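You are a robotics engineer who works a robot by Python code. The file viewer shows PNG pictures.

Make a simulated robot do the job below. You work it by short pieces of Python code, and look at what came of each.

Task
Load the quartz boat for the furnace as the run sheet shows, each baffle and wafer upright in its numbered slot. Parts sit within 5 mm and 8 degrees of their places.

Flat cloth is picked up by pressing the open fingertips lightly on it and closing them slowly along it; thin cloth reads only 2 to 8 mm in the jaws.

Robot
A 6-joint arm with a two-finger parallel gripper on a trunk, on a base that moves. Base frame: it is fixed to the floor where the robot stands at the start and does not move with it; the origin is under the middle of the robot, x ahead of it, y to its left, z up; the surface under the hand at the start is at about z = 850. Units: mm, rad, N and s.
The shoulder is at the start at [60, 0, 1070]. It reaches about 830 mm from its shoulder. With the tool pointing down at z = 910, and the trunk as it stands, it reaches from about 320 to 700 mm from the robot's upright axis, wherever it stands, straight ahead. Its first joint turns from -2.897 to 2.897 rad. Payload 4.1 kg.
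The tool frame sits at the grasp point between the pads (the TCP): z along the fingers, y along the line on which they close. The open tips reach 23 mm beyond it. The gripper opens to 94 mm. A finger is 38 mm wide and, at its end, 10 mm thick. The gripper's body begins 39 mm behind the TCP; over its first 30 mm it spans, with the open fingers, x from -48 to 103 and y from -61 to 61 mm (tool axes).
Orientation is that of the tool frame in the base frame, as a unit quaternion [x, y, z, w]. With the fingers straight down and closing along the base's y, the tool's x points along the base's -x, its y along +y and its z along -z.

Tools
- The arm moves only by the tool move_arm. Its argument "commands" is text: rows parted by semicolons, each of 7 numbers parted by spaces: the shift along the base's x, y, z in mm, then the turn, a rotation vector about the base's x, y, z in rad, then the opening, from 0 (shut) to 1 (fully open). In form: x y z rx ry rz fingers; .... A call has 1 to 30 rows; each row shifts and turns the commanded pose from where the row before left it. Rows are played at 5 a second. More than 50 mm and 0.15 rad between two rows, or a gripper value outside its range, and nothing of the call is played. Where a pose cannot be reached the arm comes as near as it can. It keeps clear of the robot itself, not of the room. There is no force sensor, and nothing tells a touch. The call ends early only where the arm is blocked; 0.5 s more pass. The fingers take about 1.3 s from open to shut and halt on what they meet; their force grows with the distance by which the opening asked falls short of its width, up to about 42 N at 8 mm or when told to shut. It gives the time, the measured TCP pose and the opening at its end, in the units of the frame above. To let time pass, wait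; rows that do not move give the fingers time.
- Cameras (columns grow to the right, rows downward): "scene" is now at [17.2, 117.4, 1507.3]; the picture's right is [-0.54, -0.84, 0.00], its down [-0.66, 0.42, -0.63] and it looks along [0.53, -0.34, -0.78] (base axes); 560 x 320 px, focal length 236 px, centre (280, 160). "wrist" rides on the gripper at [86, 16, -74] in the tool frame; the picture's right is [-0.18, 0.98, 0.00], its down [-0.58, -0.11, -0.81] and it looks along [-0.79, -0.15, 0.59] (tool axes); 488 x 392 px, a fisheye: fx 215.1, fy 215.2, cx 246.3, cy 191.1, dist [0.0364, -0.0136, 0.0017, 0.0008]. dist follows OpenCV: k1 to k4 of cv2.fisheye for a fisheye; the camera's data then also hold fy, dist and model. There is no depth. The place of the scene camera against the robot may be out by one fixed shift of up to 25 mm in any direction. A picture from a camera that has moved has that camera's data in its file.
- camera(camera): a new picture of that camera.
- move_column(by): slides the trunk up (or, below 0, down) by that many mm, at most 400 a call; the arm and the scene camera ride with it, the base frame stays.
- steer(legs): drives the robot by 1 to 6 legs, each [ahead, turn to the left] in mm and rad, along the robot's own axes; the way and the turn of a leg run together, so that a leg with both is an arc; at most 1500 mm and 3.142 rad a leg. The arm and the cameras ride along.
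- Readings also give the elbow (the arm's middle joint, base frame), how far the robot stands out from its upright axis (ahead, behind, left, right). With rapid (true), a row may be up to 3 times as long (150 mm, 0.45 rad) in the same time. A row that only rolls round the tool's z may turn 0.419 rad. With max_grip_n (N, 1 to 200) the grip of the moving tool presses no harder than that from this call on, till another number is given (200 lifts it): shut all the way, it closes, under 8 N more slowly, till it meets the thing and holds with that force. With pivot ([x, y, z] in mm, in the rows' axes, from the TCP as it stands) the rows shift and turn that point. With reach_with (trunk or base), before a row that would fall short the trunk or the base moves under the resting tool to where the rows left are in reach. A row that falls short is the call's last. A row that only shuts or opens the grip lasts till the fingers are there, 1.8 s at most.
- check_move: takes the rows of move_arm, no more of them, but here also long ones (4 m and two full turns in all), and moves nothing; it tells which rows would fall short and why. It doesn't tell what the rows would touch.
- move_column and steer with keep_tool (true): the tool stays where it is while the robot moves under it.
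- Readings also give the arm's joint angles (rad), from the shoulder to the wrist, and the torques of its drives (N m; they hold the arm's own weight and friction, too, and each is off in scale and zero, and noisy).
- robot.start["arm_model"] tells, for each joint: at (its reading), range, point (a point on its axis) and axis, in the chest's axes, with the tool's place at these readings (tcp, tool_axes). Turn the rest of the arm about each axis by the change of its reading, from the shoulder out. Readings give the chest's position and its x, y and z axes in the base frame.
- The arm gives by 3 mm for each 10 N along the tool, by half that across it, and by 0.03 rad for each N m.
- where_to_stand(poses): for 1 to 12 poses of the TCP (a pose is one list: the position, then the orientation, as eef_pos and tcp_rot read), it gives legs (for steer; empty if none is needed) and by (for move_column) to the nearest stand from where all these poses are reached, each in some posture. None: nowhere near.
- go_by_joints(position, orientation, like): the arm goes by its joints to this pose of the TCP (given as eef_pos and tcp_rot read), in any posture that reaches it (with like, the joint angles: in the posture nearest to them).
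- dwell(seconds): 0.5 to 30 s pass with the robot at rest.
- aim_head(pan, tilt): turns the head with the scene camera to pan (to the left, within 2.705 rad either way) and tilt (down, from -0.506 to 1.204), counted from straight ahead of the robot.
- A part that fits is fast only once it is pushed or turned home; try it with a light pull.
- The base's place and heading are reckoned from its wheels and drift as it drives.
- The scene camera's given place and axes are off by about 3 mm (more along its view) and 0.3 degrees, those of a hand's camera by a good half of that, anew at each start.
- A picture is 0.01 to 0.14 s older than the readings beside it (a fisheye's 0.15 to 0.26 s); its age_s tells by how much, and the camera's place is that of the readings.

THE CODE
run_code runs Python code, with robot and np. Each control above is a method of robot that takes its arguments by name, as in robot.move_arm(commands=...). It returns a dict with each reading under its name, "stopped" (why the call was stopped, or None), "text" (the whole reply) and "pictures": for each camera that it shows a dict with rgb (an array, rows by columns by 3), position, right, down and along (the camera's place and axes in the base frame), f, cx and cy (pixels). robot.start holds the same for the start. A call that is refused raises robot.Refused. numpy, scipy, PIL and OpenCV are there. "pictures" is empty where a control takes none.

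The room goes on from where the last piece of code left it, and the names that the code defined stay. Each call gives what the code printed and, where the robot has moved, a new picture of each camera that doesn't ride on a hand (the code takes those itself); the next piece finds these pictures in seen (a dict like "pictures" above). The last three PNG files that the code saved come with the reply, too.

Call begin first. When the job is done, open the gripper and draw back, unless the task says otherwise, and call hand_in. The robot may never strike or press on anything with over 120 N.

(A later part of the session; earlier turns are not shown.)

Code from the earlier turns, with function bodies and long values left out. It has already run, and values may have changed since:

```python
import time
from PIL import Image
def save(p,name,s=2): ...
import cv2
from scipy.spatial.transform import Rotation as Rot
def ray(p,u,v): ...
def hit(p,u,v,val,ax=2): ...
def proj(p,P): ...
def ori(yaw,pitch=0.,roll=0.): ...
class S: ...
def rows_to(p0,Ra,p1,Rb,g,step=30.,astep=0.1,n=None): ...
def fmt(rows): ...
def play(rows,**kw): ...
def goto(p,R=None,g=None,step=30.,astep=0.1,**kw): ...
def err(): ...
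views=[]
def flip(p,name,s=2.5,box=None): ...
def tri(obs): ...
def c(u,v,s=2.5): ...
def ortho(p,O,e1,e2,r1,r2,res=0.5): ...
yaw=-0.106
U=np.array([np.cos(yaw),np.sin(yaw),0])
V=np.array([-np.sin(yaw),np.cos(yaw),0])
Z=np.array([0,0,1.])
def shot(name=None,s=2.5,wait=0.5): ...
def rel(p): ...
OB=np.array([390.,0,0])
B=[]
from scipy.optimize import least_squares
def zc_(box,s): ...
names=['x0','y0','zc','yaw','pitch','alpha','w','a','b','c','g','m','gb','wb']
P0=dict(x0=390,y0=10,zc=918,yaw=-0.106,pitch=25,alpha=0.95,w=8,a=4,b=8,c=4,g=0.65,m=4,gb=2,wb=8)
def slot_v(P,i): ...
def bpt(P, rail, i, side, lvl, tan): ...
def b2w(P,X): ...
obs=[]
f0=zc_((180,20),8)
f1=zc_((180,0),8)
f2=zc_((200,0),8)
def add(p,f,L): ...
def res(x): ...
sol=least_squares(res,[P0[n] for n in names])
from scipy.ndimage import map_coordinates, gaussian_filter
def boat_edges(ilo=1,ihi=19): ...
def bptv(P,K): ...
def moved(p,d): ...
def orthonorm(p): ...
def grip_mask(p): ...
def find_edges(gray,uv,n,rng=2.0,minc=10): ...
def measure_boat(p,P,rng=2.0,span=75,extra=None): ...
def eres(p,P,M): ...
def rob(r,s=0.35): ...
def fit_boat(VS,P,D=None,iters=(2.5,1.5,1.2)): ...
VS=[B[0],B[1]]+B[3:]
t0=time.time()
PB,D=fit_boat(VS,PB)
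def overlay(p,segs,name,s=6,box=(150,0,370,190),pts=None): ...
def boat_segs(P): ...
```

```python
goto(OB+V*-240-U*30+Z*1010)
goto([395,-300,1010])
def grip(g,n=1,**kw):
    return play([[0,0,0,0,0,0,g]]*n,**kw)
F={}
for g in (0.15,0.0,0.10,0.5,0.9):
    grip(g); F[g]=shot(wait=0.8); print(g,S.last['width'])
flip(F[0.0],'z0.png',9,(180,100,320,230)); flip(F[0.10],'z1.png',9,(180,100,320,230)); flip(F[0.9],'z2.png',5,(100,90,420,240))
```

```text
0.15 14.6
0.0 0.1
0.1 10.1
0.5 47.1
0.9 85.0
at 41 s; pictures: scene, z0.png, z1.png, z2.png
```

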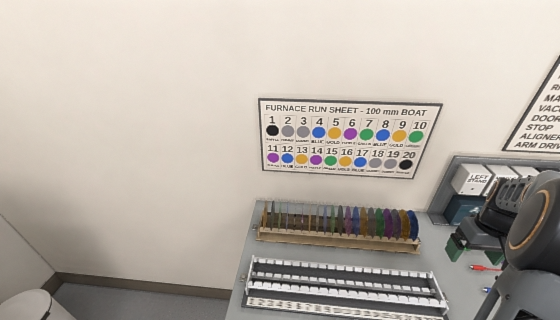

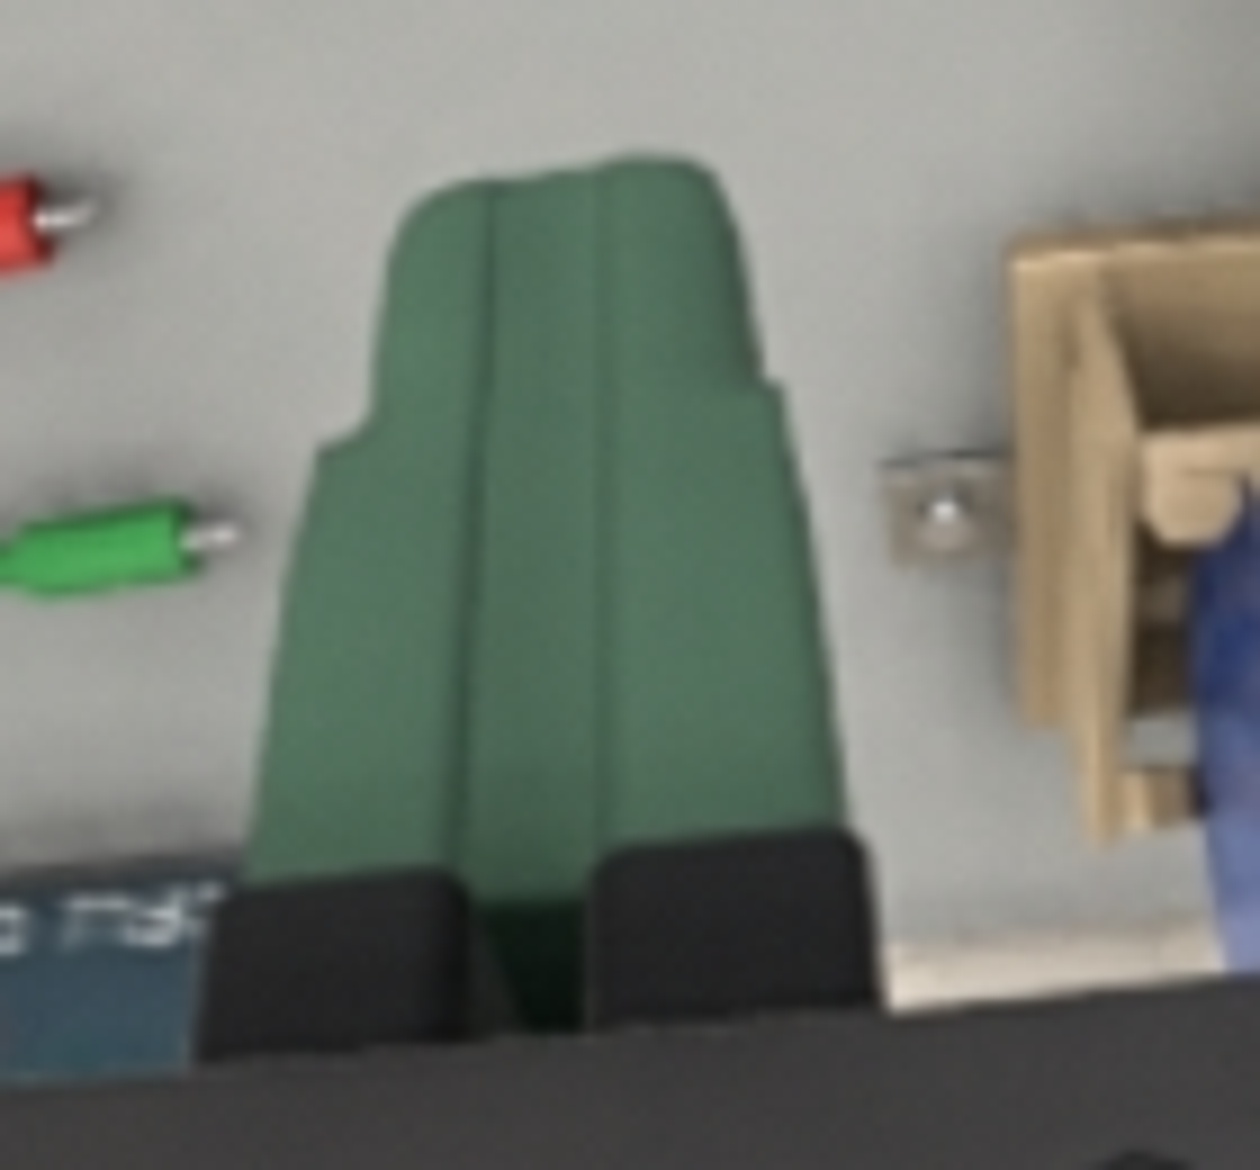

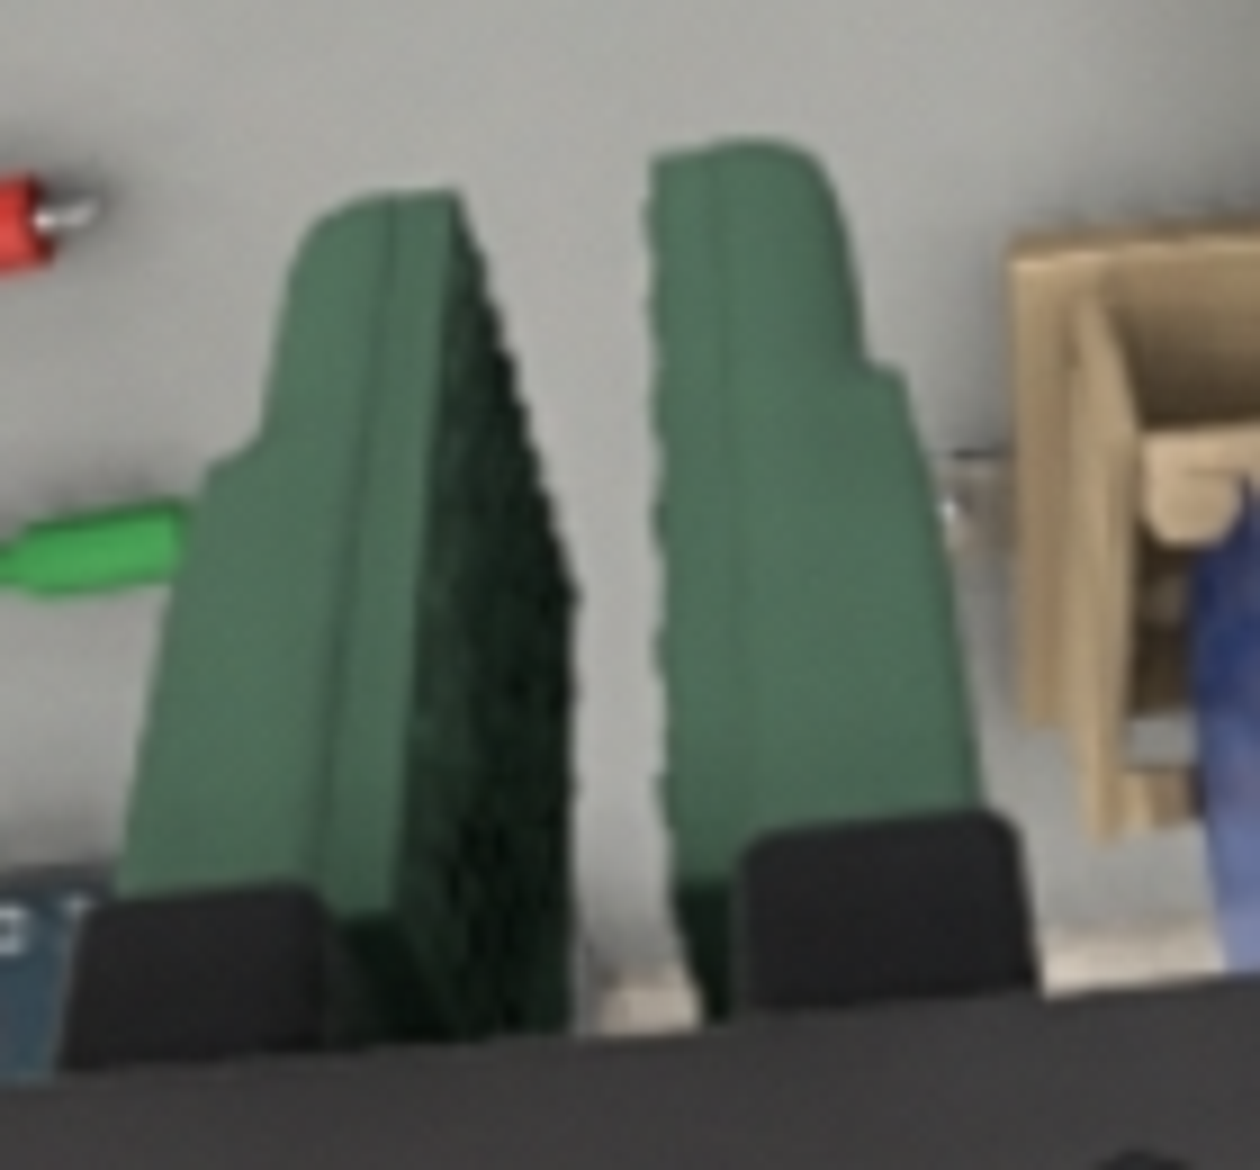

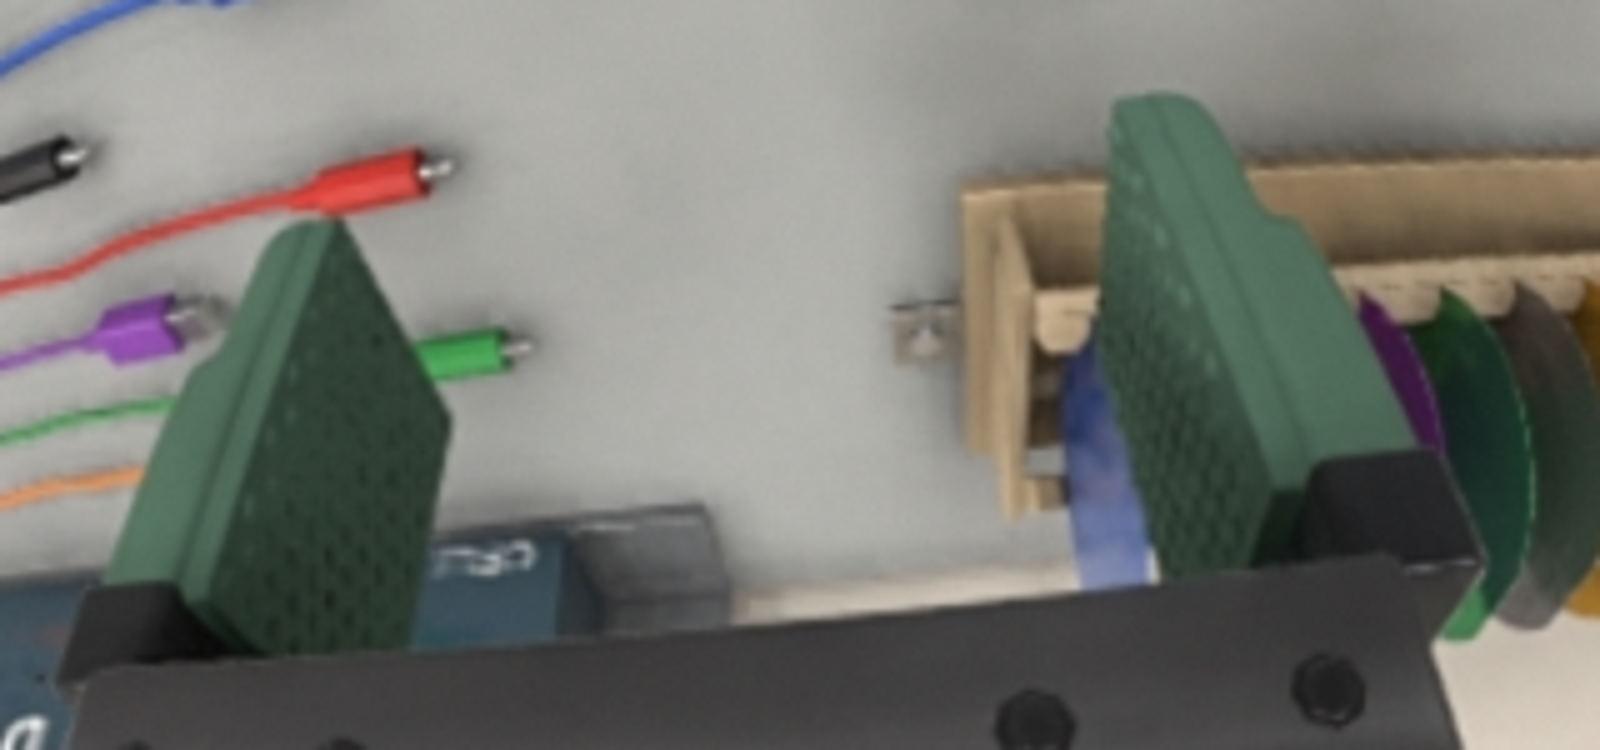

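```python
def toolcam(pos=(88.5,16.8,-74.9),along=(-.7922,-.1465,.5924),right=(-.180,.9836,.003)):
    q={k:B[0][k] for k in('f','fy','cx','cy','dist','model')}
    q['position']=np.array(pos,float); q['along']=np.array(along); q['right']=np.array(right); q['down']=np.cross(q['along'],q['right'])
    return orthonorm(q)
TC=toolcam()
fa=zc_((180,100),9); fb=zc_((100,90),5)
pts={'tipinL':[(10.1,-1,fa(458,188)),(85,-1,fb(338,216))],'tipinR':[(10.1,1,fa(652,155)),(85,1,fb(1113,100))],
 'stepL':[(0.1,-1,fa(318,448)),(10.1,-1,fa(208,466)),(85,-1,fb(192,370))],'stepR':[(0.1,1,fa(782,382)),(10.1,1,fa(903,370)),(85,1,fb(1298,220))],
 'stepinL':[(0.1,-1,fa(370,420)),(10.1,-1,fa(261,438))],'stepinR':[(0.1,1,fa(763,375)),(10.1,1,fa(865,360))],
 'baseL':[(0.1,-1,fa(245,885)),(10.1,-1,fa(115,897)),(85,-1,fb(105,583))],'baseR':[(0.1,1,fa(848,825)),(10.1,1,fa(985,808)),(85,1,fb(1420,448))],
 'tipfarL':[(10.1,-1,fa(578,595)),(85,-1,fb(453,420))],
 'padtopL':[(10.1,-1,fa(392,912)),(85,-1,fb(188,598))],'padtopR':[(10.1,1,fa(670,880)),(85,1,fb(1272,490))]}
for k,L in pts.items():
    ob=[]
    for w,sg,uv in L:
        q=dict(TC); q['position']=TC['position']-np.array([0,sg*w/2,0]); ob.append((q,*uv))
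    print(k,tri(ob),[hit(q,u,v,19,0) for q,u,v in ob])
```

```text
tipinL (array([24.86,  1.43, 20.02]), [array([0. , 0.1]), array([-0. , -0.1])]) [array([19.  , -0.46, 28.82]), array([19.  , -3.87, 28.7 ])]
tipinR (array([24.16,  2.77, 21.26]), [array([0. , 0.2]), array([-0. , -0.2])]) [array([19.  ,  2.03, 29.21]), array([19.  ,  5.  , 28.72])]
stepL (array([25.69, -9.85, -2.51]), [array([-0.9,  0.4]), array([ 1.1, -0. ]), array([-0.2, -0.3])]) [array([ 19.  , -12.25,   5.39]), array([ 19.  , -13.84,   5.33]), array([ 19.  , -16.93,   4.89])]
stepR (array([25.69, 14.53, -2.34]), [array([1. , 0.1]), array([-1.2,  0.1]), array([ 0.2, -0.1])]) [array([19.  , 13.8 ,  5.54]), array([19.  , 15.4 ,  5.35]), array([19.  , 18.7 ,  5.31])]
stepinL (array([ 35.2 ,  -3.24, -12.03]), [array([0. , 0.1]), array([-0. , -0.1])]) [array([19.  , -9.35,  7.11]), array([ 19.  , -10.85,   7.02])]
stepinR (array([26.83, 13.24, -2.74]), [array([-0. , -0.1]), array([0. , 0.1])]) [array([19.  , 12.8 ,  6.32]), array([19.  , 13.43,  6.54])]
baseL (array([ 25.43, -10.61, -28.86]), [array([-1.1, -0.1]), array([ 1.3, -0.2]), array([-0.2,  0.2])]) [array([ 19.  , -12.88, -24.28]), array([ 19.  , -14.53, -24.2 ]), array([ 19.  , -17.68, -24.03])]
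baseR (array([ 25.55,  15.42, -29.1 ]), [array([ 0.7, -0.2]), array([-0.8,  0.2]), array([0.1, 0.1])]) [array([ 19.  ,  15.01, -24.43]), array([ 19.  ,  16.12, -24.29]), array([ 19.  ,  19.66, -24.3 ])]
tipfarL (array([-11.43,   1.67,  20.09]), [array([0.1, 0.4]), array([-0.1, -0.4])]) [array([19.  ,  7.79, -8.57]), array([19. , 19.3, -9.1])]
padtopL (array([ 27.52,   2.18, -32.59]), [array([0. , 0.1]), array([-0. , -0.1])]) [array([ 19.  ,  -0.57, -26.62]), array([ 19.  ,  -5.77, -26.74])]
padtopR (array([ 24.2 ,   2.74, -30.23]), [array([0. , 0.5]), array([-0. , -0.5])]) [array([ 19. ,   2. , -26.4]), array([ 19.  ,   4.99, -26.84])]
at 41 s; pictures: none, as the robot has not moved
```

```python
grip(0.10)
goto(OB+V*0+U*0+Z*1010)
C=[]
for (du,dz,y_,pi_,ro_) in [(5,955,0.6,0,0),(5,955,-0.6,0,0),(5,955,0.9,0,0),(5,955,-0.9,0,0),(10,960,0,-0.3,0),(-10,955,0,0.3,0),(5,960,0,0,0.3),(5,960,0,0,-0.3),(5,955,0,0,0)]:
    goto(OB+U*du+Z*dz,ori(yaw+y_,pi_,ro_)); C.append(shot()); print(err())
def fit_pose(p,P,d0=None,iters=(3,2,1.2),span=75,extra=None,prior=(2,2,2,4,4,4)):
    d=np.zeros(6) if d0 is None else np.array(d0,float); d00=d.copy()
    for rng in iters:
        M=measure_boat(moved(p,d),P,rng,span,extra)
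        sol=least_squares(lambda x:np.r_[rob(eres(moved(p,x),P,M),0.35*max(1,rng-1)),(x-d00)/prior],d,max_nfev=30); d=sol.x
    r=eres(moved(p,d),P,M)
    return d,len(r),float(np.median(abs(r)))
for p in C+list(F.values()): orthonorm(p)
DC=[]
for p in C:
    d,n,e=fit_pose(p,PB,iters=(5,4,3,2,1.2)); DC.append(d); q=moved(p,d); R=Rot.from_quat(p['q'])
    print(d,n,round(e,2),R.inv().apply(q['position']-p['tcp']),R.inv().apply(q['along'])*1000,R.inv().apply(q['right'])*1000)
overlay(moved(C[2],DC[2]),boat_segs(PB),'o.png',4,(80,0,420,220));
```

```text
(array([-0.07,  1.13,  0.6 ]), array([-2.43,  1.45, -1.13]), 9.8)
(array([1.13, 1.43, 0.5 ]), array([-0.49,  4.45, -0.77]), 9.8)
(array([0.53, 1.63, 0.6 ]), array([-4.76, -4.16, -1.8 ]), 9.8)
(array([0.63, 1.43, 0.9 ]), array([ 1.75, -0.96, -0.04]), 9.8)
(array([2.26, 0.96, 0.7 ]), array([ 1.31, -1.71,  2.97]), 9.8)
(array([1.64, 1.64, 0.2 ]), array([-1.5 ,  3.7 ,  1.01]), 9.8)
(array([ 0.03,  2.13, -0.2 ]), array([-2.17,  2.72, -4.96]), 9.8)
(array([ 0.83, -0.37,  0.5 ]), array([-1.71, -1.31,  2.97]), 9.8)
(array([1.73, 0.83, 0.8 ]), array([-0.11, -2.  ,  3.99]), 9.8)
[-0.16  2.91  0.62  1.74  3.17  2.2 ] 149 0.14 [ 85.94  18.94 -74.84] [-791.21 -146.06  593.85] [-182.98  983.12   -1.99]
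[-2.61 -1.57 -0.03 -2.5   2.72  1.59] 109 0.13 [ 89.04  13.51 -74.64] [-793.45 -149.03  590.1 ] [-180.83  983.5     5.23]
[-0.61  2.39 -0.24  3.08  1.69  2.06] 118 0.14 [ 85.12  19.55 -74.24] [-792.03 -143.71  593.33] [-183.31  983.03   -6.6 ]
[-3.73 -2.7  -0.49 -2.32  4.    2.78] 78 0.12 [ 87.86  11.8  -73.41] [-793.72 -149.85  589.53] [-182.12  983.26    4.73]
[ 1.15  0.97  0.52 -2.78  4.5  -5.96] 161 0.16 [ 88.54  17.72 -76.03] [-790.35 -154.64  592.81] [-189.64  981.85    3.29]
[-0.49  0.2  -1.15  0.14  2.14  1.21] 122 0.12 [ 89.05  16.29 -73.  ] [-792.12 -147.24  592.34] [-181.49  983.39    1.75]
[ 0.39  1.25 -0.16 -0.37  0.71  2.15] 143 0.09 [ 87.98  16.81 -75.31] [-791.46 -147.52  593.15] [-181.79  983.34    1.99]
[-1.27  0.78  1.15 -1.75  4.35  1.33] 148 0.13 [ 89.06  17.48 -75.16] [-792.46 -146.46  592.08] [-180.87  983.51    1.2 ]
[-0.49  1.02  0.06  0.44  1.16 -0.14] 146 0.11 [ 89.23  16.92 -74.44] [-791.75 -149.76  592.2 ] [-182.93  983.12    4.05]
at 69 s; pictures: scene, o.png
```

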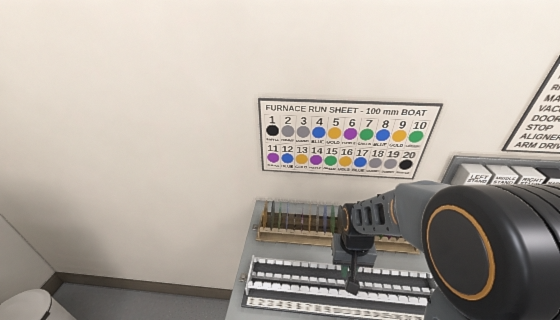

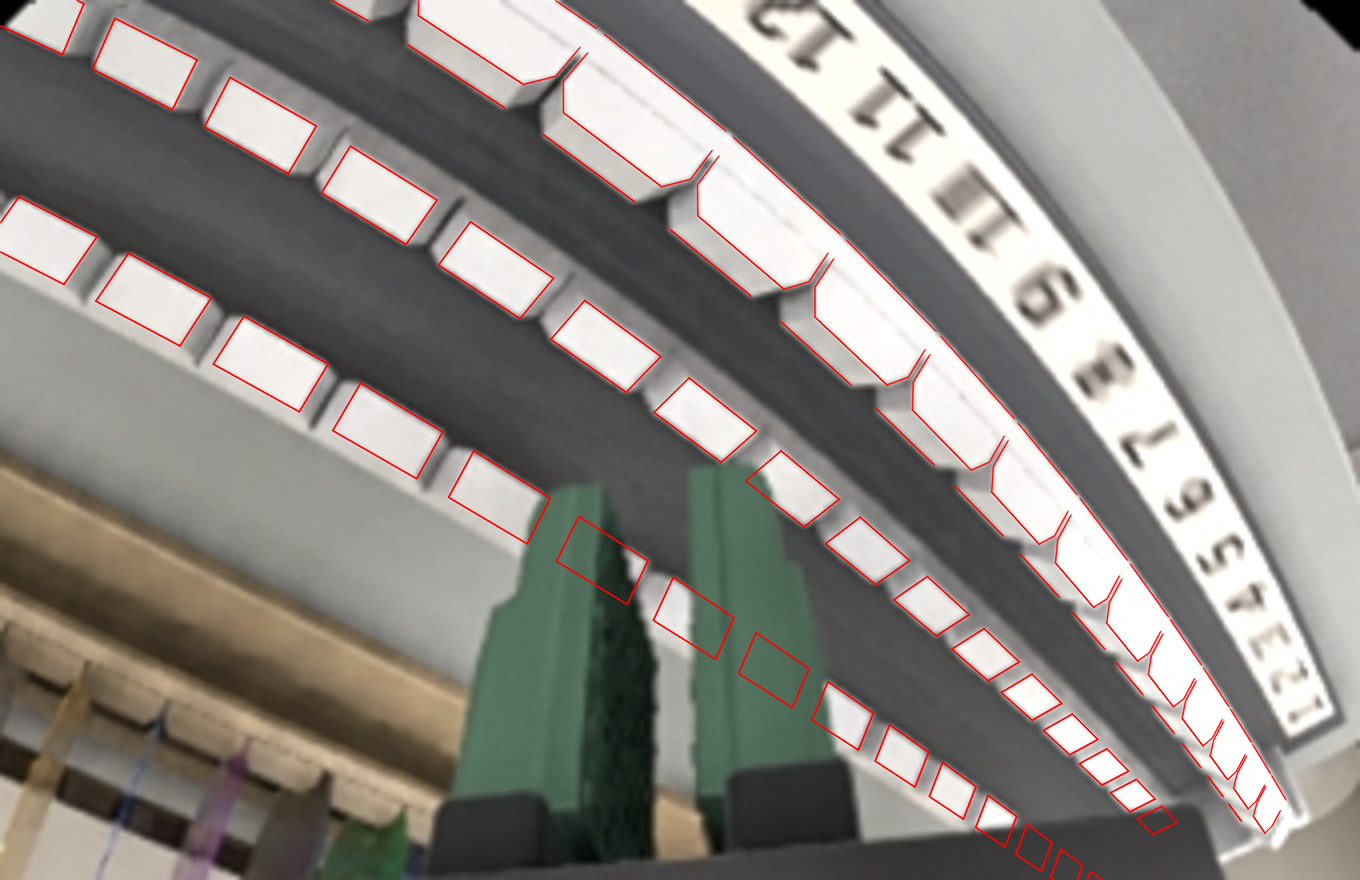

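```python
allv=[moved(p,d) for p,d in zip(VS,D)]+[moved(p,d) for p,d in zip(C,DC)]
for key in('tcp','cmd'):
    Am=[];b=[]
    for q in allv:
        R=(Rot.from_quat(q['q']) if key=='tcp' else q['cmdR']).as_matrix(); Am.append(np.hstack([R,np.eye(3)])); b.append(q['position']-q[key])
    Am=np.vstack(Am); b=np.concatenate(b); x=np.linalg.lstsq(Am,b,rcond=None)[0]
    r=(b-Am@x).reshape(-1,3); print(key,x,r.std(0),np.sqrt(np.diag(np.linalg.inv(Am.T@Am)))*r.std())
Rs=Rot.from_matrix([ (q['cmdR'].inv().as_matrix()@np.stack([q['right'],q['down'],q['along']],1)) for q in allv])
Rm=Rs.mean(); print(Rm.as_matrix().T*1000); print(((Rs*Rm.inv()).as_rotvec()*1000).T)
Rs2=Rot.from_matrix([ (Rot.from_quat(q['q']).inv().as_matrix()@np.stack([q['right'],q['down'],q['along']],1)) for q in allv])
Rm2=Rs2.mean(); print(Rm2.as_matrix().T*1000); print(((Rs2*Rm2.inv()).as_rotvec()*1000).T)
```

```text
tcp [ 83.56  14.81 -74.9   -4.75   2.61  -0.17] [0.49 0.45 0.56] [0.33 0.33 0.84 0.33 0.33 0.84]
cmd [ 83.12  14.98 -72.15  -4.22   3.39   2.98] [0.5  0.64 0.63] [0.39 0.39 1.   0.39 0.39 1.  ]
[[-181.39  983.41    2.96]
 [-583.01 -105.11 -805.64]
 [-791.96 -147.86  592.4 ]]
[[ 2.34  1.27 -0.45 -0.05 -0.65  0.   -1.12  0.32 -2.33 -3.74  6.   -3.31  0.64 -2.07  0.93  1.32 -0.1   1.01]
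 [-1.56 -0.   -0.05 -0.33  0.91  0.86  0.16  0.42 -0.88  3.3   0.69 -0.13 -2.2  -0.99  3.24  1.63 -3.01 -2.04]
 [-2.94 -1.98 -1.75 -1.34 -1.58 -0.91 -1.74 -0.73 -0.75  2.76  0.19  3.77  0.78  6.   -0.3   5.88 -2.93 -2.42]]
[[-183.13  983.09    1.82]
 [-582.77 -107.07 -805.55]
 [-791.73 -148.58  592.52]]
[[-0.39 -1.47  0.7   1.11  0.5   1.15  0.03  1.47 -1.17 -4.04  3.9  -8.46  3.54  1.38 -0.02  0.03 -0.51  2.27]
 [ 0.7   2.26  0.01 -0.27  0.97  0.92  0.22  0.48 -0.83  0.93 -2.32 -0.54 -3.11  0.63 -0.23  0.8  -0.66  0.02]
 [-2.72 -1.76  0.46  0.88  0.64  1.31  0.48  1.48  1.47 -0.15 -2.34  0.19 -1.03  6.63 -1.67 -1.36 -2.3  -0.2 ]]
at 69 s; pictures: none, as the robot has not moved
```

```python
CAM=np.array([83.3,14.85,-73.8]); CMDOFF=np.array([0.85,0.95,0.3])
def truecam(p):
    q=dict(p); R=p['cmdR']; t=0.6*p['tcp']+0.4*(p['cmd']+CMDOFF)
    q['position']=t+R.apply(CAM); q['right'],q['down'],q['along']=(R*Rm).as_matrix().T
    return q
def tcp_of(q):
    R=Rot.from_matrix(np.stack([q['right'],q['down'],q['along']],1))*Rm.inv()
    return q['position']-R.apply(CAM),R
P1=dict(PB); P1['x0']+=4.9; P1['y0']-=2.6; P1['zc']-=0.9
VS2=[truecam(p) for p in VS+C]
D0=np.array([fit_pose(p,P1,iters=(4,3,2))[0] for p in VS2])
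PB,D2=fit_boat(VS2,P1,D0,iters=(1.5,1.2)); print({k:round(v,4) for k,v in PB.items()}); print(D2.T)
yaw=PB['yaw']; U=np.array([np.cos(yaw),np.sin(yaw),0]); V=np.array([-np.sin(yaw),np.cos(yaw),0]); OB=np.array([PB['x0'],PB['y0'],0])
goto(OB+Z*1030,ori(yaw))
K=[]
for t in (-250,-150,-50,50,150,230):
    goto(OB+U*150+V*t+Z*1030); K.append(shot()); print(t,S.p,err())
flip(K[0],'z0.png',3.5,(60,0,440,240)); flip(K[2],'z1.png',3.5,(60,0,440,240)); flip(K[5],'z2.png',3.5,(60,0,440,240))
```

```text
[71, 88, 150, 150, 149, 146, 147, 86, 81, 149, 109, 118, 78, 163, 123, 143, 147, 146] [0.13, 0.12, 0.15, 0.14, 0.15, 0.14, 0.13, 0.13, 0.21, 0.14, 0.14, 0.14, 0.12, 0.15, 0.13, 0.1, 0.13, 0.11]
[71, 87, 151, 150, 150, 146, 147, 88, 78, 149, 109, 118, 78, 161, 122, 144, 148, 146] [0.13, 0.11, 0.15, 0.13, 0.15, 0.14, 0.13, 0.14, 0.19, 0.14, 0.14, 0.14, 0.11, 0.15, 0.12, 0.11, 0.13, 0.11]
{'x0': 395.502, 'y0': 9.3491, 'zc': 918.456, 'yaw': -0.1079, 'pitch': 25.0288, 'alpha': 0.9082, 'w': 10.4084, 'a': 6.3743, 'b': 10.356, 'c': 4.2254, 'g': 0.6923, 'm': 3.5364, 'gb': 1.8925, 'wb': 10.2804}
[[ 0.37  0.49  0.21  0.27  0.48 -0.68  0.1  -0.33  0.09  0.17 -0.15 -0.24 -0.02  0.15 -0.16  0.09 -0.43 -0.41]
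 [ 0.33  0.01  0.05 -0.61 -0.36 -0.55 -0.69  0.38  0.41  0.18  0.05  0.23 -0.41  0.65 -0.13  0.26  0.41 -0.21]
 [ 0.84 -0.38 -0.    0.36  0.75 -0.46  0.37 -0.25  0.15  0.17 -0.03 -0.52 -0.84 -0.33 -0.02  0.86 -0.42 -0.23]
 [-0.47 -0.04 -0.37 -0.61 -0.41 -0.09 -0.15 -0.04  0.44  1.61 -1.79  2.16 -0.78  3.06 -0.38 -0.1  -0.36 -1.16]
 [-0.72  1.11  0.48  0.04 -0.06  1.18  0.21  1.12  0.68  2.62  1.58  1.69  0.57 -0.57  1.62  1.31 -0.21 -0.63]
 [ 2.84  1.88  1.59  1.06  1.16  0.91  1.33  0.76  0.56 -2.4   0.8  -3.3  -0.39 -5.06  0.66 -4.24  3.33  2.22]]
-250 [ 517.7  -255.35 1030.  ] (array([ 2.5 ,  1.35, -0.8 ]), array([-0.11, -2.  ,  5.92]), 9.8)
-150 [ 528.47 -155.94 1030.  ] (array([-0.47,  1.94, -0.8 ]), array([-0.11, -2.  ,  5.92]), 9.8)
-50 [ 539.24  -56.52 1030.  ] (array([ 0.36,  0.52, -1.6 ]), array([-2.1 , -1.89,  5.92]), 9.8)
50 [ 550.02   42.9  1030.  ] (array([ 1.18,  1.1 , -0.3 ]), array([-2.1 , -1.89,  5.92]), 9.8)
150 [ 560.79  142.32 1030.  ] (array([ 0.61,  1.18, -0.8 ]), array([-2.1 , -1.89,  5.92]), 9.8)
230 [ 569.4   221.85 1030.  ] (array([ 0.6 ,  2.25, -0.5 ]), array([-2.1 , -1.89,  5.92]), 9.8)
at 82 s; pictures: scene, z0.png, z1.png, z2.png
```

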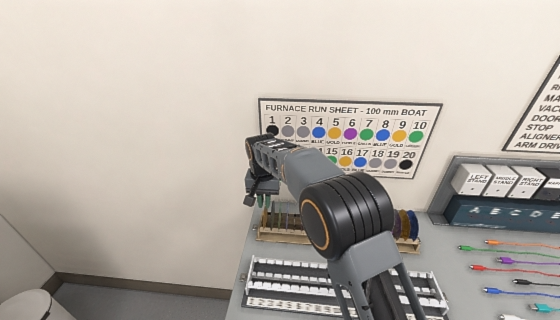

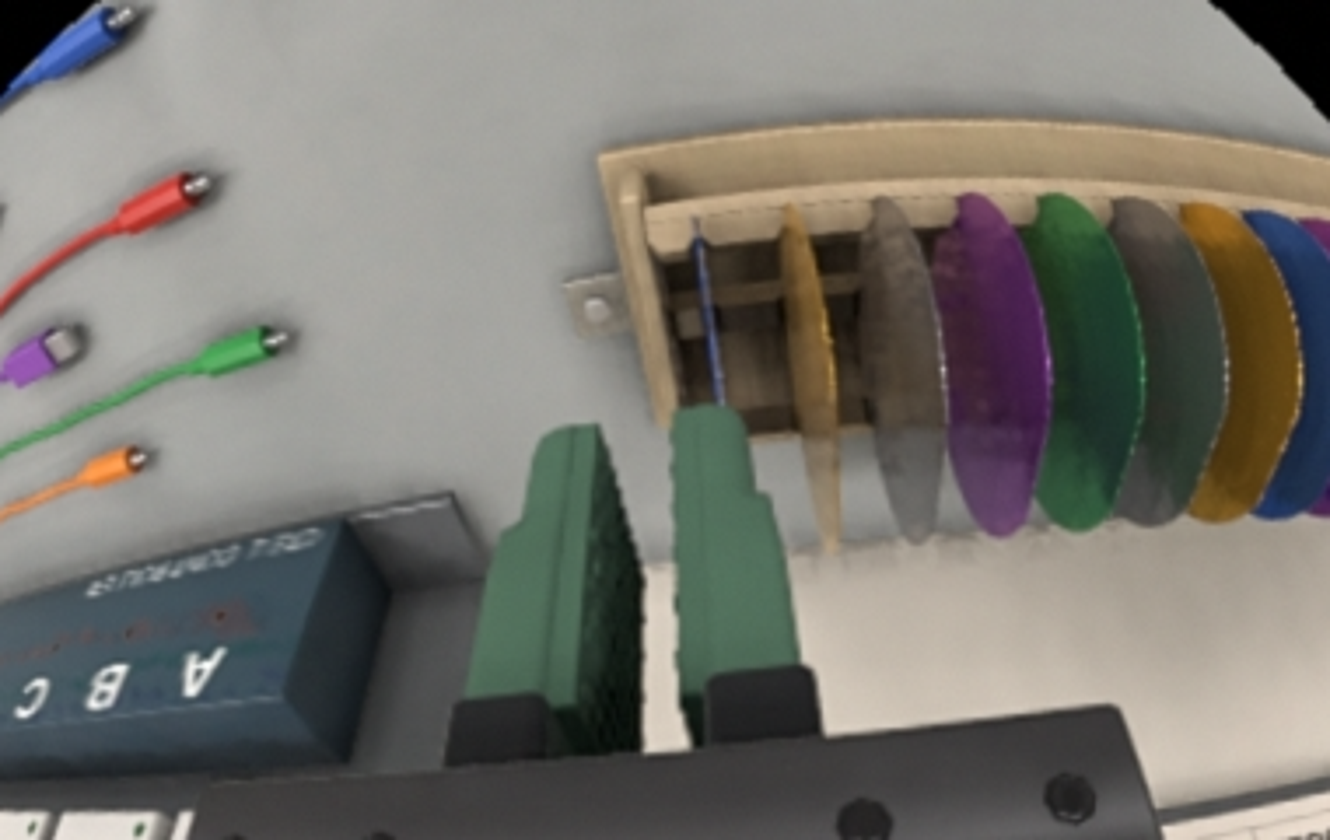

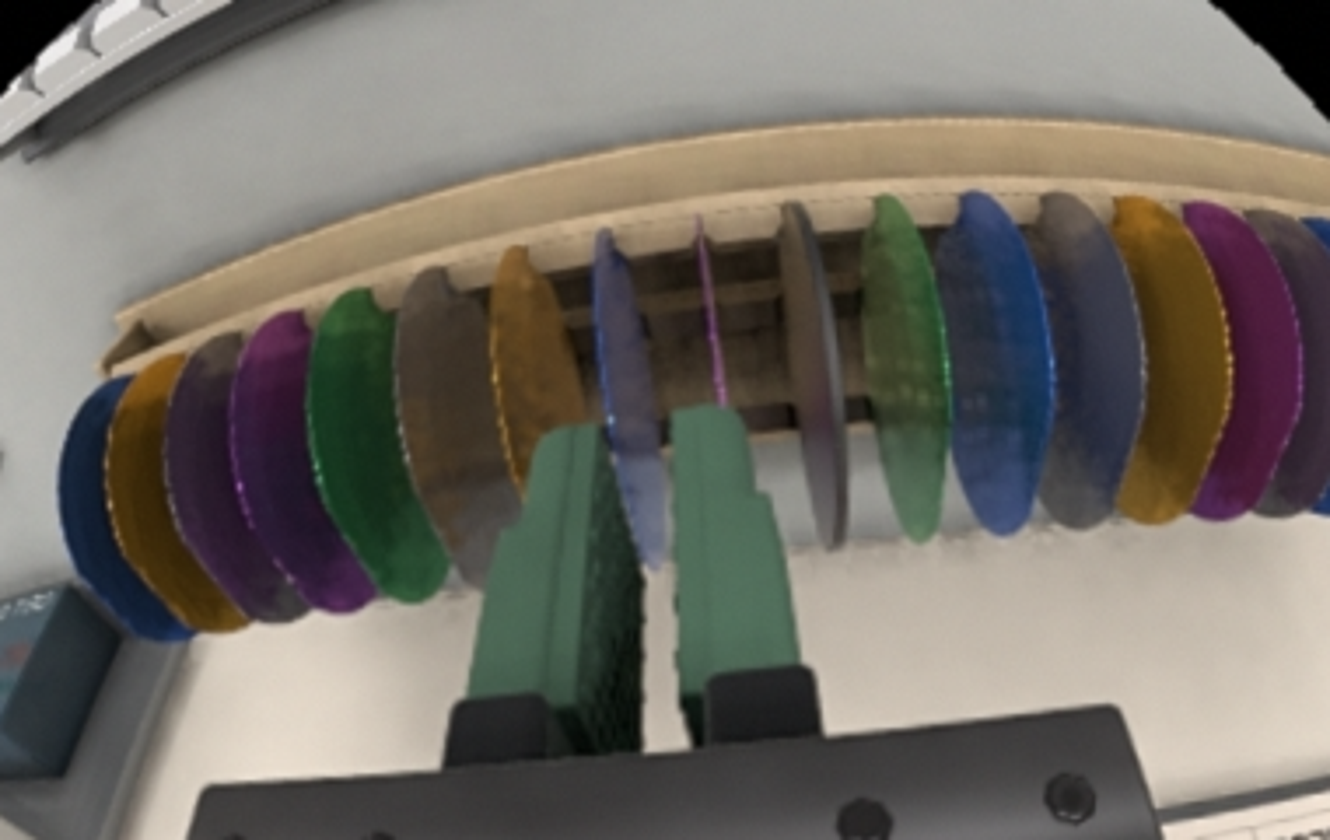

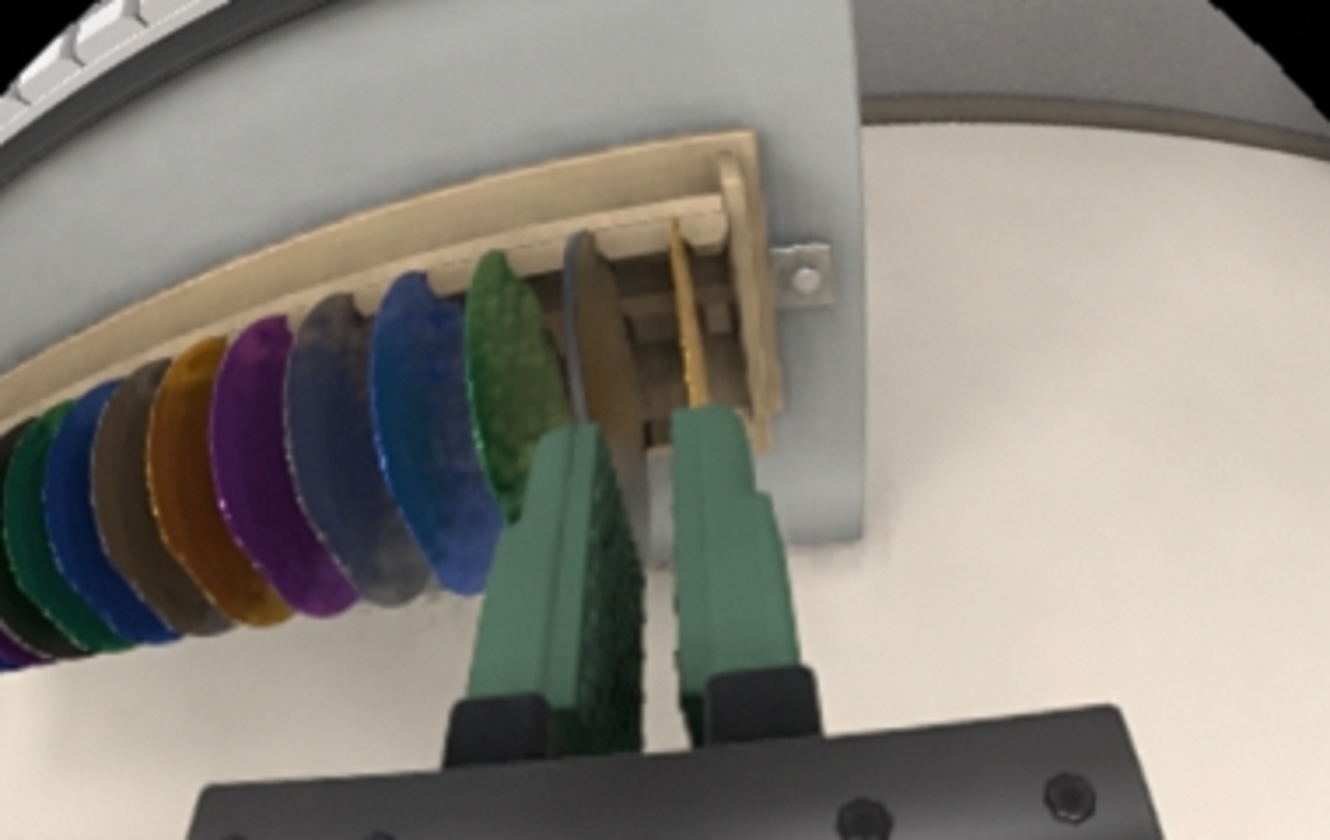

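```python
KT=[truecam(p) for p in K]
fk=zc_((60,0),3.5)
ro=[(2,9,[(1053,385),(1030,262),(972,191),(1003,536),(1040,480)]),(2,10,[(950,400),(885,194),(920,541),(930,280)]),(2,16,[(311,440),(360,289),(412,602),(345,550)]),(2,20,[(59,490),(165,641),(85,415)]),(2,12,[(699,217),(712,310),(723,400)]),
(0,20,[(696,220),(710,310),(721,400)]),(0,17,[(1050,380),(970,193),(1002,536)]),(0,16,[(1143,380),(1055,193),(1078,531)]),(0,14,[(1301,385),(1215,522)]),
(5,4,[(372,390),(415,271),(462,596)]),(5,6,[(211,450),(325,617)]),(5,7,[(149,480),(265,627)])]
th=np.linspace(0,2*np.pi,721)
def circ(Q,i,t=th,dv=0,lean=0):
    v=(10.5-i)*Q['pitch']+dv
    return b2w(Q,np.stack([Q['R']*np.sin(t),v+lean*Q['R']*(np.cos(t)+0.8),Q['R']*np.cos(t)],-1))
def sdist(uvs,pt):
    d=np.linalg.norm(uvs-pt,axis=1); k=min(d.argmin(),len(uvs)-2); t=uvs[k+1]-uvs[max(k-1,0)]; t/=np.linalg.norm(t)
    return (pt-uvs[k])@[-t[1],t[0]]
rn=['x0','y0','zc','yaw','pitch','R']
def res(x):
    Q=dict(zip(rn,x)); out=[]
    for k,i,L in ro:
        uvs=proj(KT[k],circ(Q,i,np.linspace(-2.2,2.2,900)))
        out+=[sdist(uvs,np.array(fk(*xy))) for xy in L]
    return np.array(out)
o=OB+U*180
sol=least_squares(res,[o[0],o[1],918,yaw,25,50],x_scale=[1,1,1,.003,.1,1]); PR=dict(zip(rn,map(float,sol.x))); print(PR); print(res(sol.x))
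print((np.array([PR['x0'],PR['y0'],0])-OB)@np.array([U,V]).T)
im1=overlay(KT[3],[circ(PR,i,np.linspace(-2,2,100)) for i in range(1,21)],None,4,(60,30,440,200))
im2=overlay(KT[1],[circ(PR,i,np.linspace(-2,2,100)) for i in range(1,21)],None,4,(60,30,440,200))
Image.fromarray(np.vstack([im1,im2])).save('o.png')
```

```text
{'x0': 579.0690448918868, 'y0': -9.460088417595827, 'zc': 920.2109827533225, 'yaw': -0.10225743335304424, 'pitch': 24.942203759640854, 'R': 49.4096271040945}
[-0.38 -0.15 -0.01 -0.13  0.87 -0.28 -0.25  0.65  0.24  0.34  1.28 -1.72  0.63  0.36 -1.97 -0.73  0.49 -0.59  0.07  0.03 -0.24  0.42  0.04  0.78 -0.51  0.29  0.86 -1.05 -0.22 -1.38 -0.39  0.11  0.64
  0.64 -0.01  0.34 -0.11]
[184.53   1.07]
at 82 s; pictures: o.png
```

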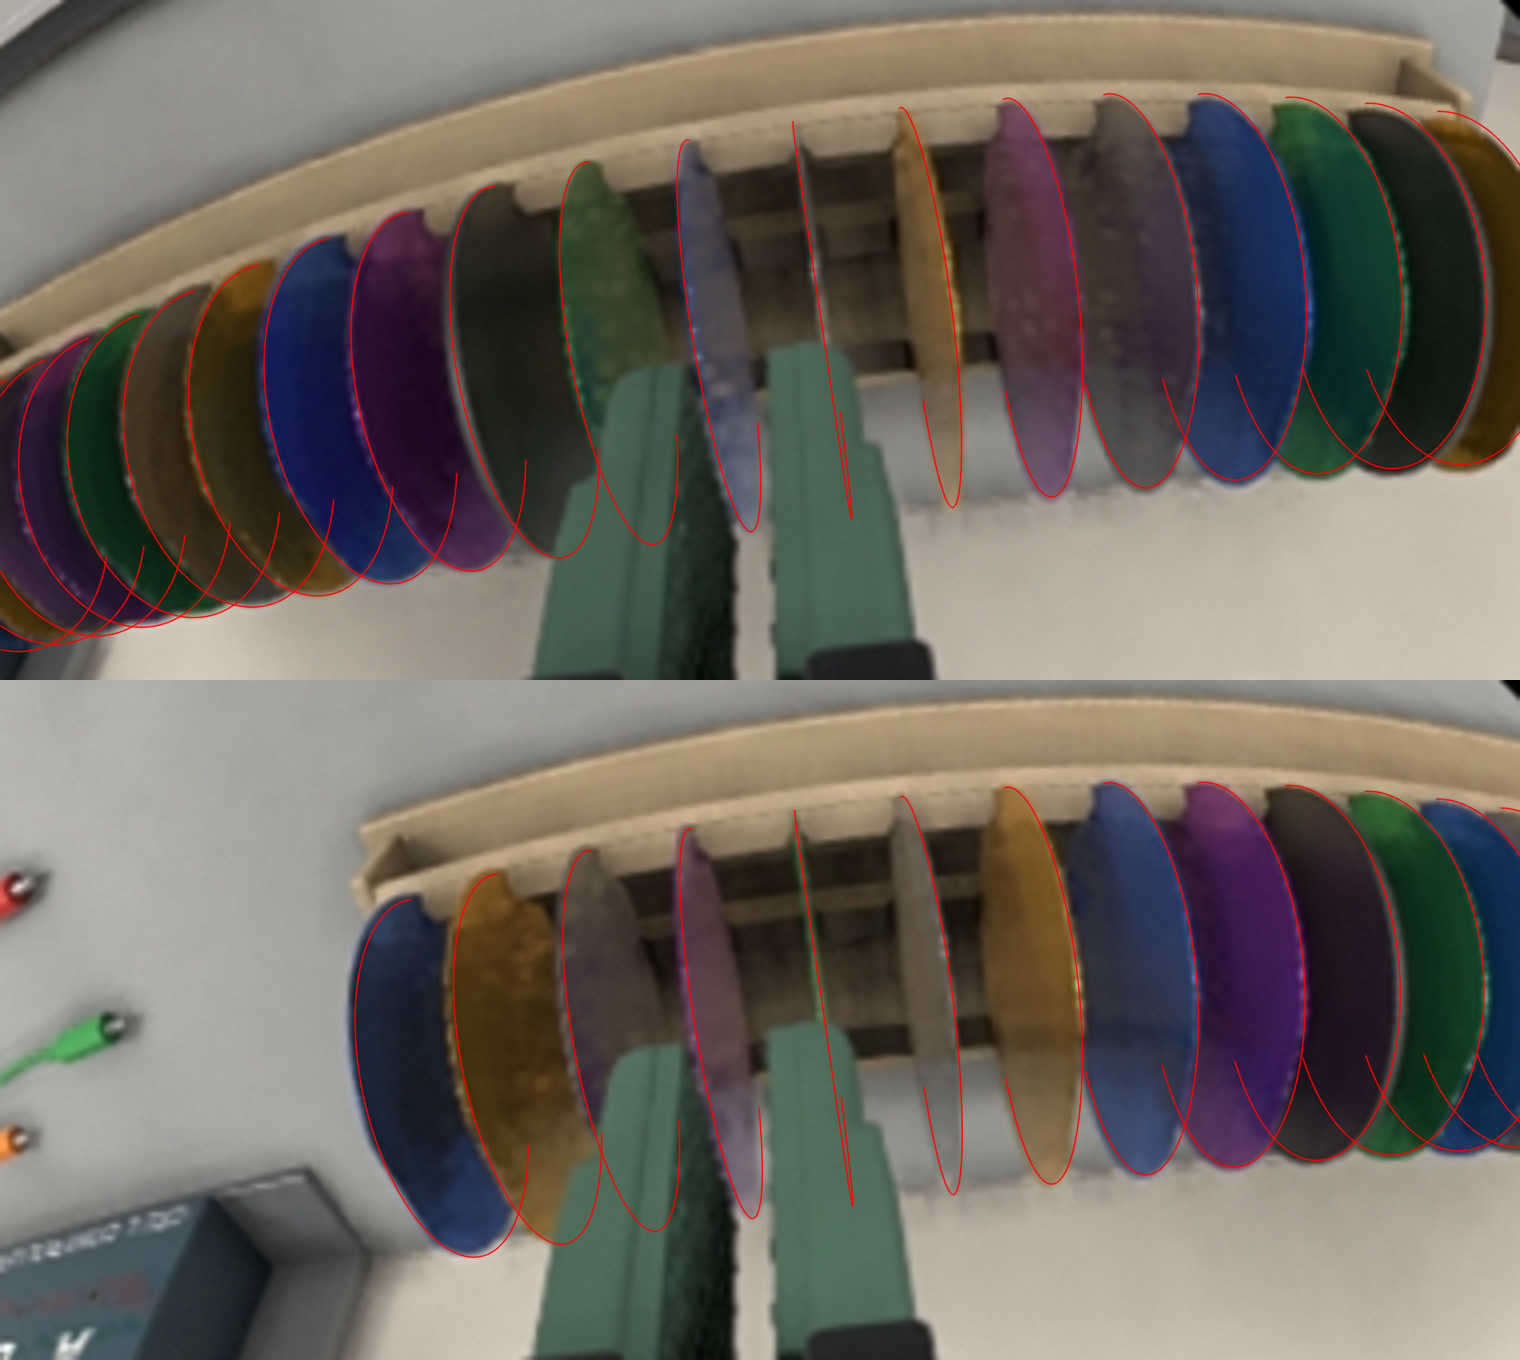

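```python
rack={1:'gold',2:'baffle',3:'green',4:'blue',5:'dummy',6:'purple',7:'gold',8:'dummy',9:'blue',10:'green',11:'baffle',12:'purple',13:'blue',14:'gold',15:'dummy',16:'green',17:'purple',18:'dummy',19:'gold',20:'blue'}
sheet=dict(enumerate('baffle dummy dummy blue gold purple green blue gold green purple blue gold purple green gold blue dummy dummy baffle'.split(),1))
assert sorted(rack.values())==sorted(sheet.values())
boat={}
def thick(k): return 3.0 if k=='baffle' else 0.7
def w2b(P,X):
    d=np.asarray(X,float)-[P['x0'],P['y0'],P['zc']]; c_,s_=np.cos(P['yaw']),np.sin(P['yaw'])
    return np.stack([c_*d[...,0]+s_*d[...,1],-s_*d[...,0]+c_*d[...,1],d[...,2]],-1)
def occluded(cam,X,discs,skip=None,R=50.,margin=1.5):
    # all in the holder's frame; discs: list of (key,u,v,z)
    occ=np.zeros(len(X),bool)
    for k,u,v,z in discs:
        if k==skip: continue
        for dv in(-margin,0,margin):
            t=(v+dv-cam[1])/(X[:,1]-cam[1]+1e-9); H=cam+t[:,None]*(X-cam)
            occ|=(t>0)&(t<1)&(np.hypot(H[:,0]-u,H[:,2]-z)<R+margin)
    return occ
def cedges(rgb,uv,n,rng):
    t=np.stack([-n[:,1],n[:,0]],1); s=np.arange(-rng-.75,rng+.76,.125); G=0
    for ch in range(3):
        im=gaussian_filter(rgb[...,ch].astype(float),0.6); prof=0
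        for o in(-1.5,-.5,.5,1.5):
            Q=uv[:,None,:]+s[None,:,None]*n[:,None,:]+o*0.7*t[:,None,:]
            prof=prof+map_coordinates(im,[Q[...,1],Q[...,0]],order=3,mode='nearest')/4
        G=G+(prof[:,12:]-prof[:,:-12])**2
    g=np.sqrt(G); ss=s[6:-6]; k=g.argmax(1); ok=(k>0)&(k<len(ss)-1)
    return ss[k],ok&(g.max(1)>18)
def measure_discs(p,Q,present,rng,span=110,which=None,extra=None,held=None):
    cam=w2b(Q,p['position']); discs=[(i,0,(10.5-i)*Q['pitch'],0) for i in present]
    if held is not None: discs=discs+[('h',*held)]
    m=grip_mask2(p)
    if extra is not None: m=m|extra
    I=[];T=[];DV=[];UV=[];N=[]
    for i,_,v,_ in discs:
        if i=='h' or abs(v-cam[1])>span or abs(v-cam[1])<7 or (which and i not in which): continue
        t=np.radians(np.arange(-104,135,4.)); X=np.stack([50*np.sin(t),0*t+v,50*np.cos(t)],1)
        rimvis=((cam-X)*np.stack([np.sin(t),0*t,np.cos(t)],1)).sum(1)>0
        dv=np.sign(cam[1]-v)*thick(present[i])/2*np.where(rimvis,-1,1); X[:,1]+=dv
        uv=proj(p,b2w(Q,X)); tt=proj(p,b2w(Q,X+.1*np.stack([np.cos(t),0*t,-np.sin(t)],1)))-uv; tt/=np.linalg.norm(tt,axis=1)[:,None]; n=np.stack([-tt[:,1],tt[:,0]],1)
        ok=~occluded(cam,X,discs,i)&(uv[:,0]>3)&(uv[:,0]<484)&(uv[:,1]>3)&(uv[:,1]<388)&(t<2.0)
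        ui=np.clip(uv.round().astype(int),0,[487,391]); ok&=~m[ui[:,1],ui[:,0]]
        I+= [i]*ok.sum(); T+=list(t[ok]); DV+=list(dv[ok]); UV+=list(uv[ok]); N+=list(n[ok])
    if not I: return dict(i=np.zeros(0),t=np.zeros(0),dv=np.zeros(0),n=np.zeros((0,2)),uv=np.zeros((0,2)))
    I,T,DV,UV,N=map(np.array,(I,T,DV,UV,N)); off,ok=cedges(p['rgb'],UV,N,rng)
    return dict(i=I[ok],t=T[ok],dv=DV[ok],n=N[ok],uv=(UV+off[:,None]*N)[ok])
def dres(p,Q,M,e=(0,0,0,0,0)):
    u=Q['R']*np.sin(M['t']); z=Q['R']*np.cos(M['t'])
    X=np.stack([u+e[0],(10.5-M['i'])*Q['pitch']+M['dv']+e[1]+e[3]*z+e[4]*u,z+e[2]],1)
    return ((proj(p,b2w(Q,X))-M['uv'])*M['n']).sum(1)
def grip_mask2(p):
    m=np.zeros((392,488),np.uint8); w=max(p['width'],0)/2
    cv2.fillPoly(m,[np.array([[103,222],[385,198],[420,392],[90,392]])],1)
    T=toolcam(CAM,Rm.as_matrix()[:,2],Rm.as_matrix()[:,0])
    for sg in(-1,1):
        for (z0,z1,tk) in((23,0,11),(1,-40,14.5)):
            X=np.array([[x,sg*(w+y),z] for x in(-19,20) for y in(-.3,tk) for z in np.linspace(z0,z1,4)],float)
            cv2.fillConvexPoly(m,cv2.convexHull(proj(T,X).round().astype(np.int32)),1)
    yy,xx=np.mgrid[:392,:488]; m|=(np.hypot(xx-246,yy-191)>236).astype(np.uint8); m[:3]=1
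    return cv2.dilate(m,np.ones((5,5),np.uint8))>0
Dk=np.zeros((6,6)); PR['pitch']=PB['pitch']
rn=['x0','y0','zc','yaw','R']
for rng in(3,2,1.5):
    Ms=[measure_discs(moved(p,d),PR,rack,rng) for p,d in zip(KT,Dk)]
    def res(x):
        Q=dict(PR); Q.update(zip(rn,x)); Dd=x[5:].reshape(-1,6)
        return np.concatenate([rob(dres(moved(p,d),Q,M),0.6) for p,d,M in zip(KT,Dd,Ms)]+[(Dd/[.5,.5,.5,2.,2.,2.]).ravel()])
    sol=least_squares(res,np.r_[[PR[n] for n in rn],Dk.ravel()],x_scale='jac',max_nfev=20); PR.update(zip(rn,map(float,sol.x))); Dk=sol.x[5:].reshape(-1,6)
    print([len(M['i']) for M in Ms],[round(float(np.median(abs(dres(moved(p,d),PR,M)))),2) for p,d,M in zip(KT,Dk,Ms)])
print(PR,w2b(PB,[PR['x0'],PR['y0'],PR['zc']])); print(Dk)
overlay(moved(KT[4],Dk[4]),[circ(PR,i,np.linspace(-2,2,100)) for i in range(1,21)],'o.png',5,(100,30,400,200),pts=Ms[4]['uv']);
for Q in(PR,PB):
    for i in(1,10,20):
        for z in(955,1090):
            t=b2w(Q,[0,(10.5-i)*25,0]); t[2]=z
            print(t,robot.check_move(commands=fmt(rows_to(S.p,S.R,t,S.R,S.g,n=1)))['text'])
```

```text
[185, 303, 313, 300, 232, 142] [0.24, 0.27, 0.2, 0.24, 0.32, 0.33]
[179, 289, 309, 290, 254, 131] [0.2, 0.25, 0.18, 0.19, 0.29, 0.28]
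[173, 279, 296, 286, 245, 126] [0.19, 0.25, 0.17, 0.18, 0.27, 0.28]
{'x0': 578.8527975866358, 'y0': -10.048633527687842, 'zc': 920.9490459370534, 'yaw': -0.11133045114228057, 'pitch': 25.028834024266953, 'R': 49.326021743365835} [184.37   0.47   2.49]
[[-1.06 -0.5  -0.07  0.31  3.02  2.72]
 [-0.32 -0.21 -0.   -1.09  0.98  1.53]
 [-0.06  0.03  0.77 -2.47 -0.99  0.51]
 [ 0.05 -0.54 -0.06 -0.79 -0.12  1.83]
 [ 0.57  0.99 -0.56  1.11 -0.4   1.52]
 [ 0.82  0.23 -0.08 -0.73 -2.09  0.73]]
[605.24 225.98 955.  ] every row is in reach
[ 605.24  225.98 1090.  ] every row is in reach
[580.24   2.37 955.  ] every row is in reach
[ 580.24    2.37 1090.  ] every row is in reach
[ 552.47 -246.08  955.  ] every row is in reach
[ 552.47 -246.08 1090.  ] every row is in reach
[421.09 245.47 955.  ] every row is in reach
[ 421.09  245.47 1090.  ] every row is in reach
[396.85  21.78 955.  ] every row is in reach
[ 396.85   21.78 1090.  ] every row is in reach
[ 369.92 -226.77  955.  ] every row is in reach
[ 369.92 -226.77 1090.  ] every row is in reach
at 82 s; pictures: scene, o.png
```

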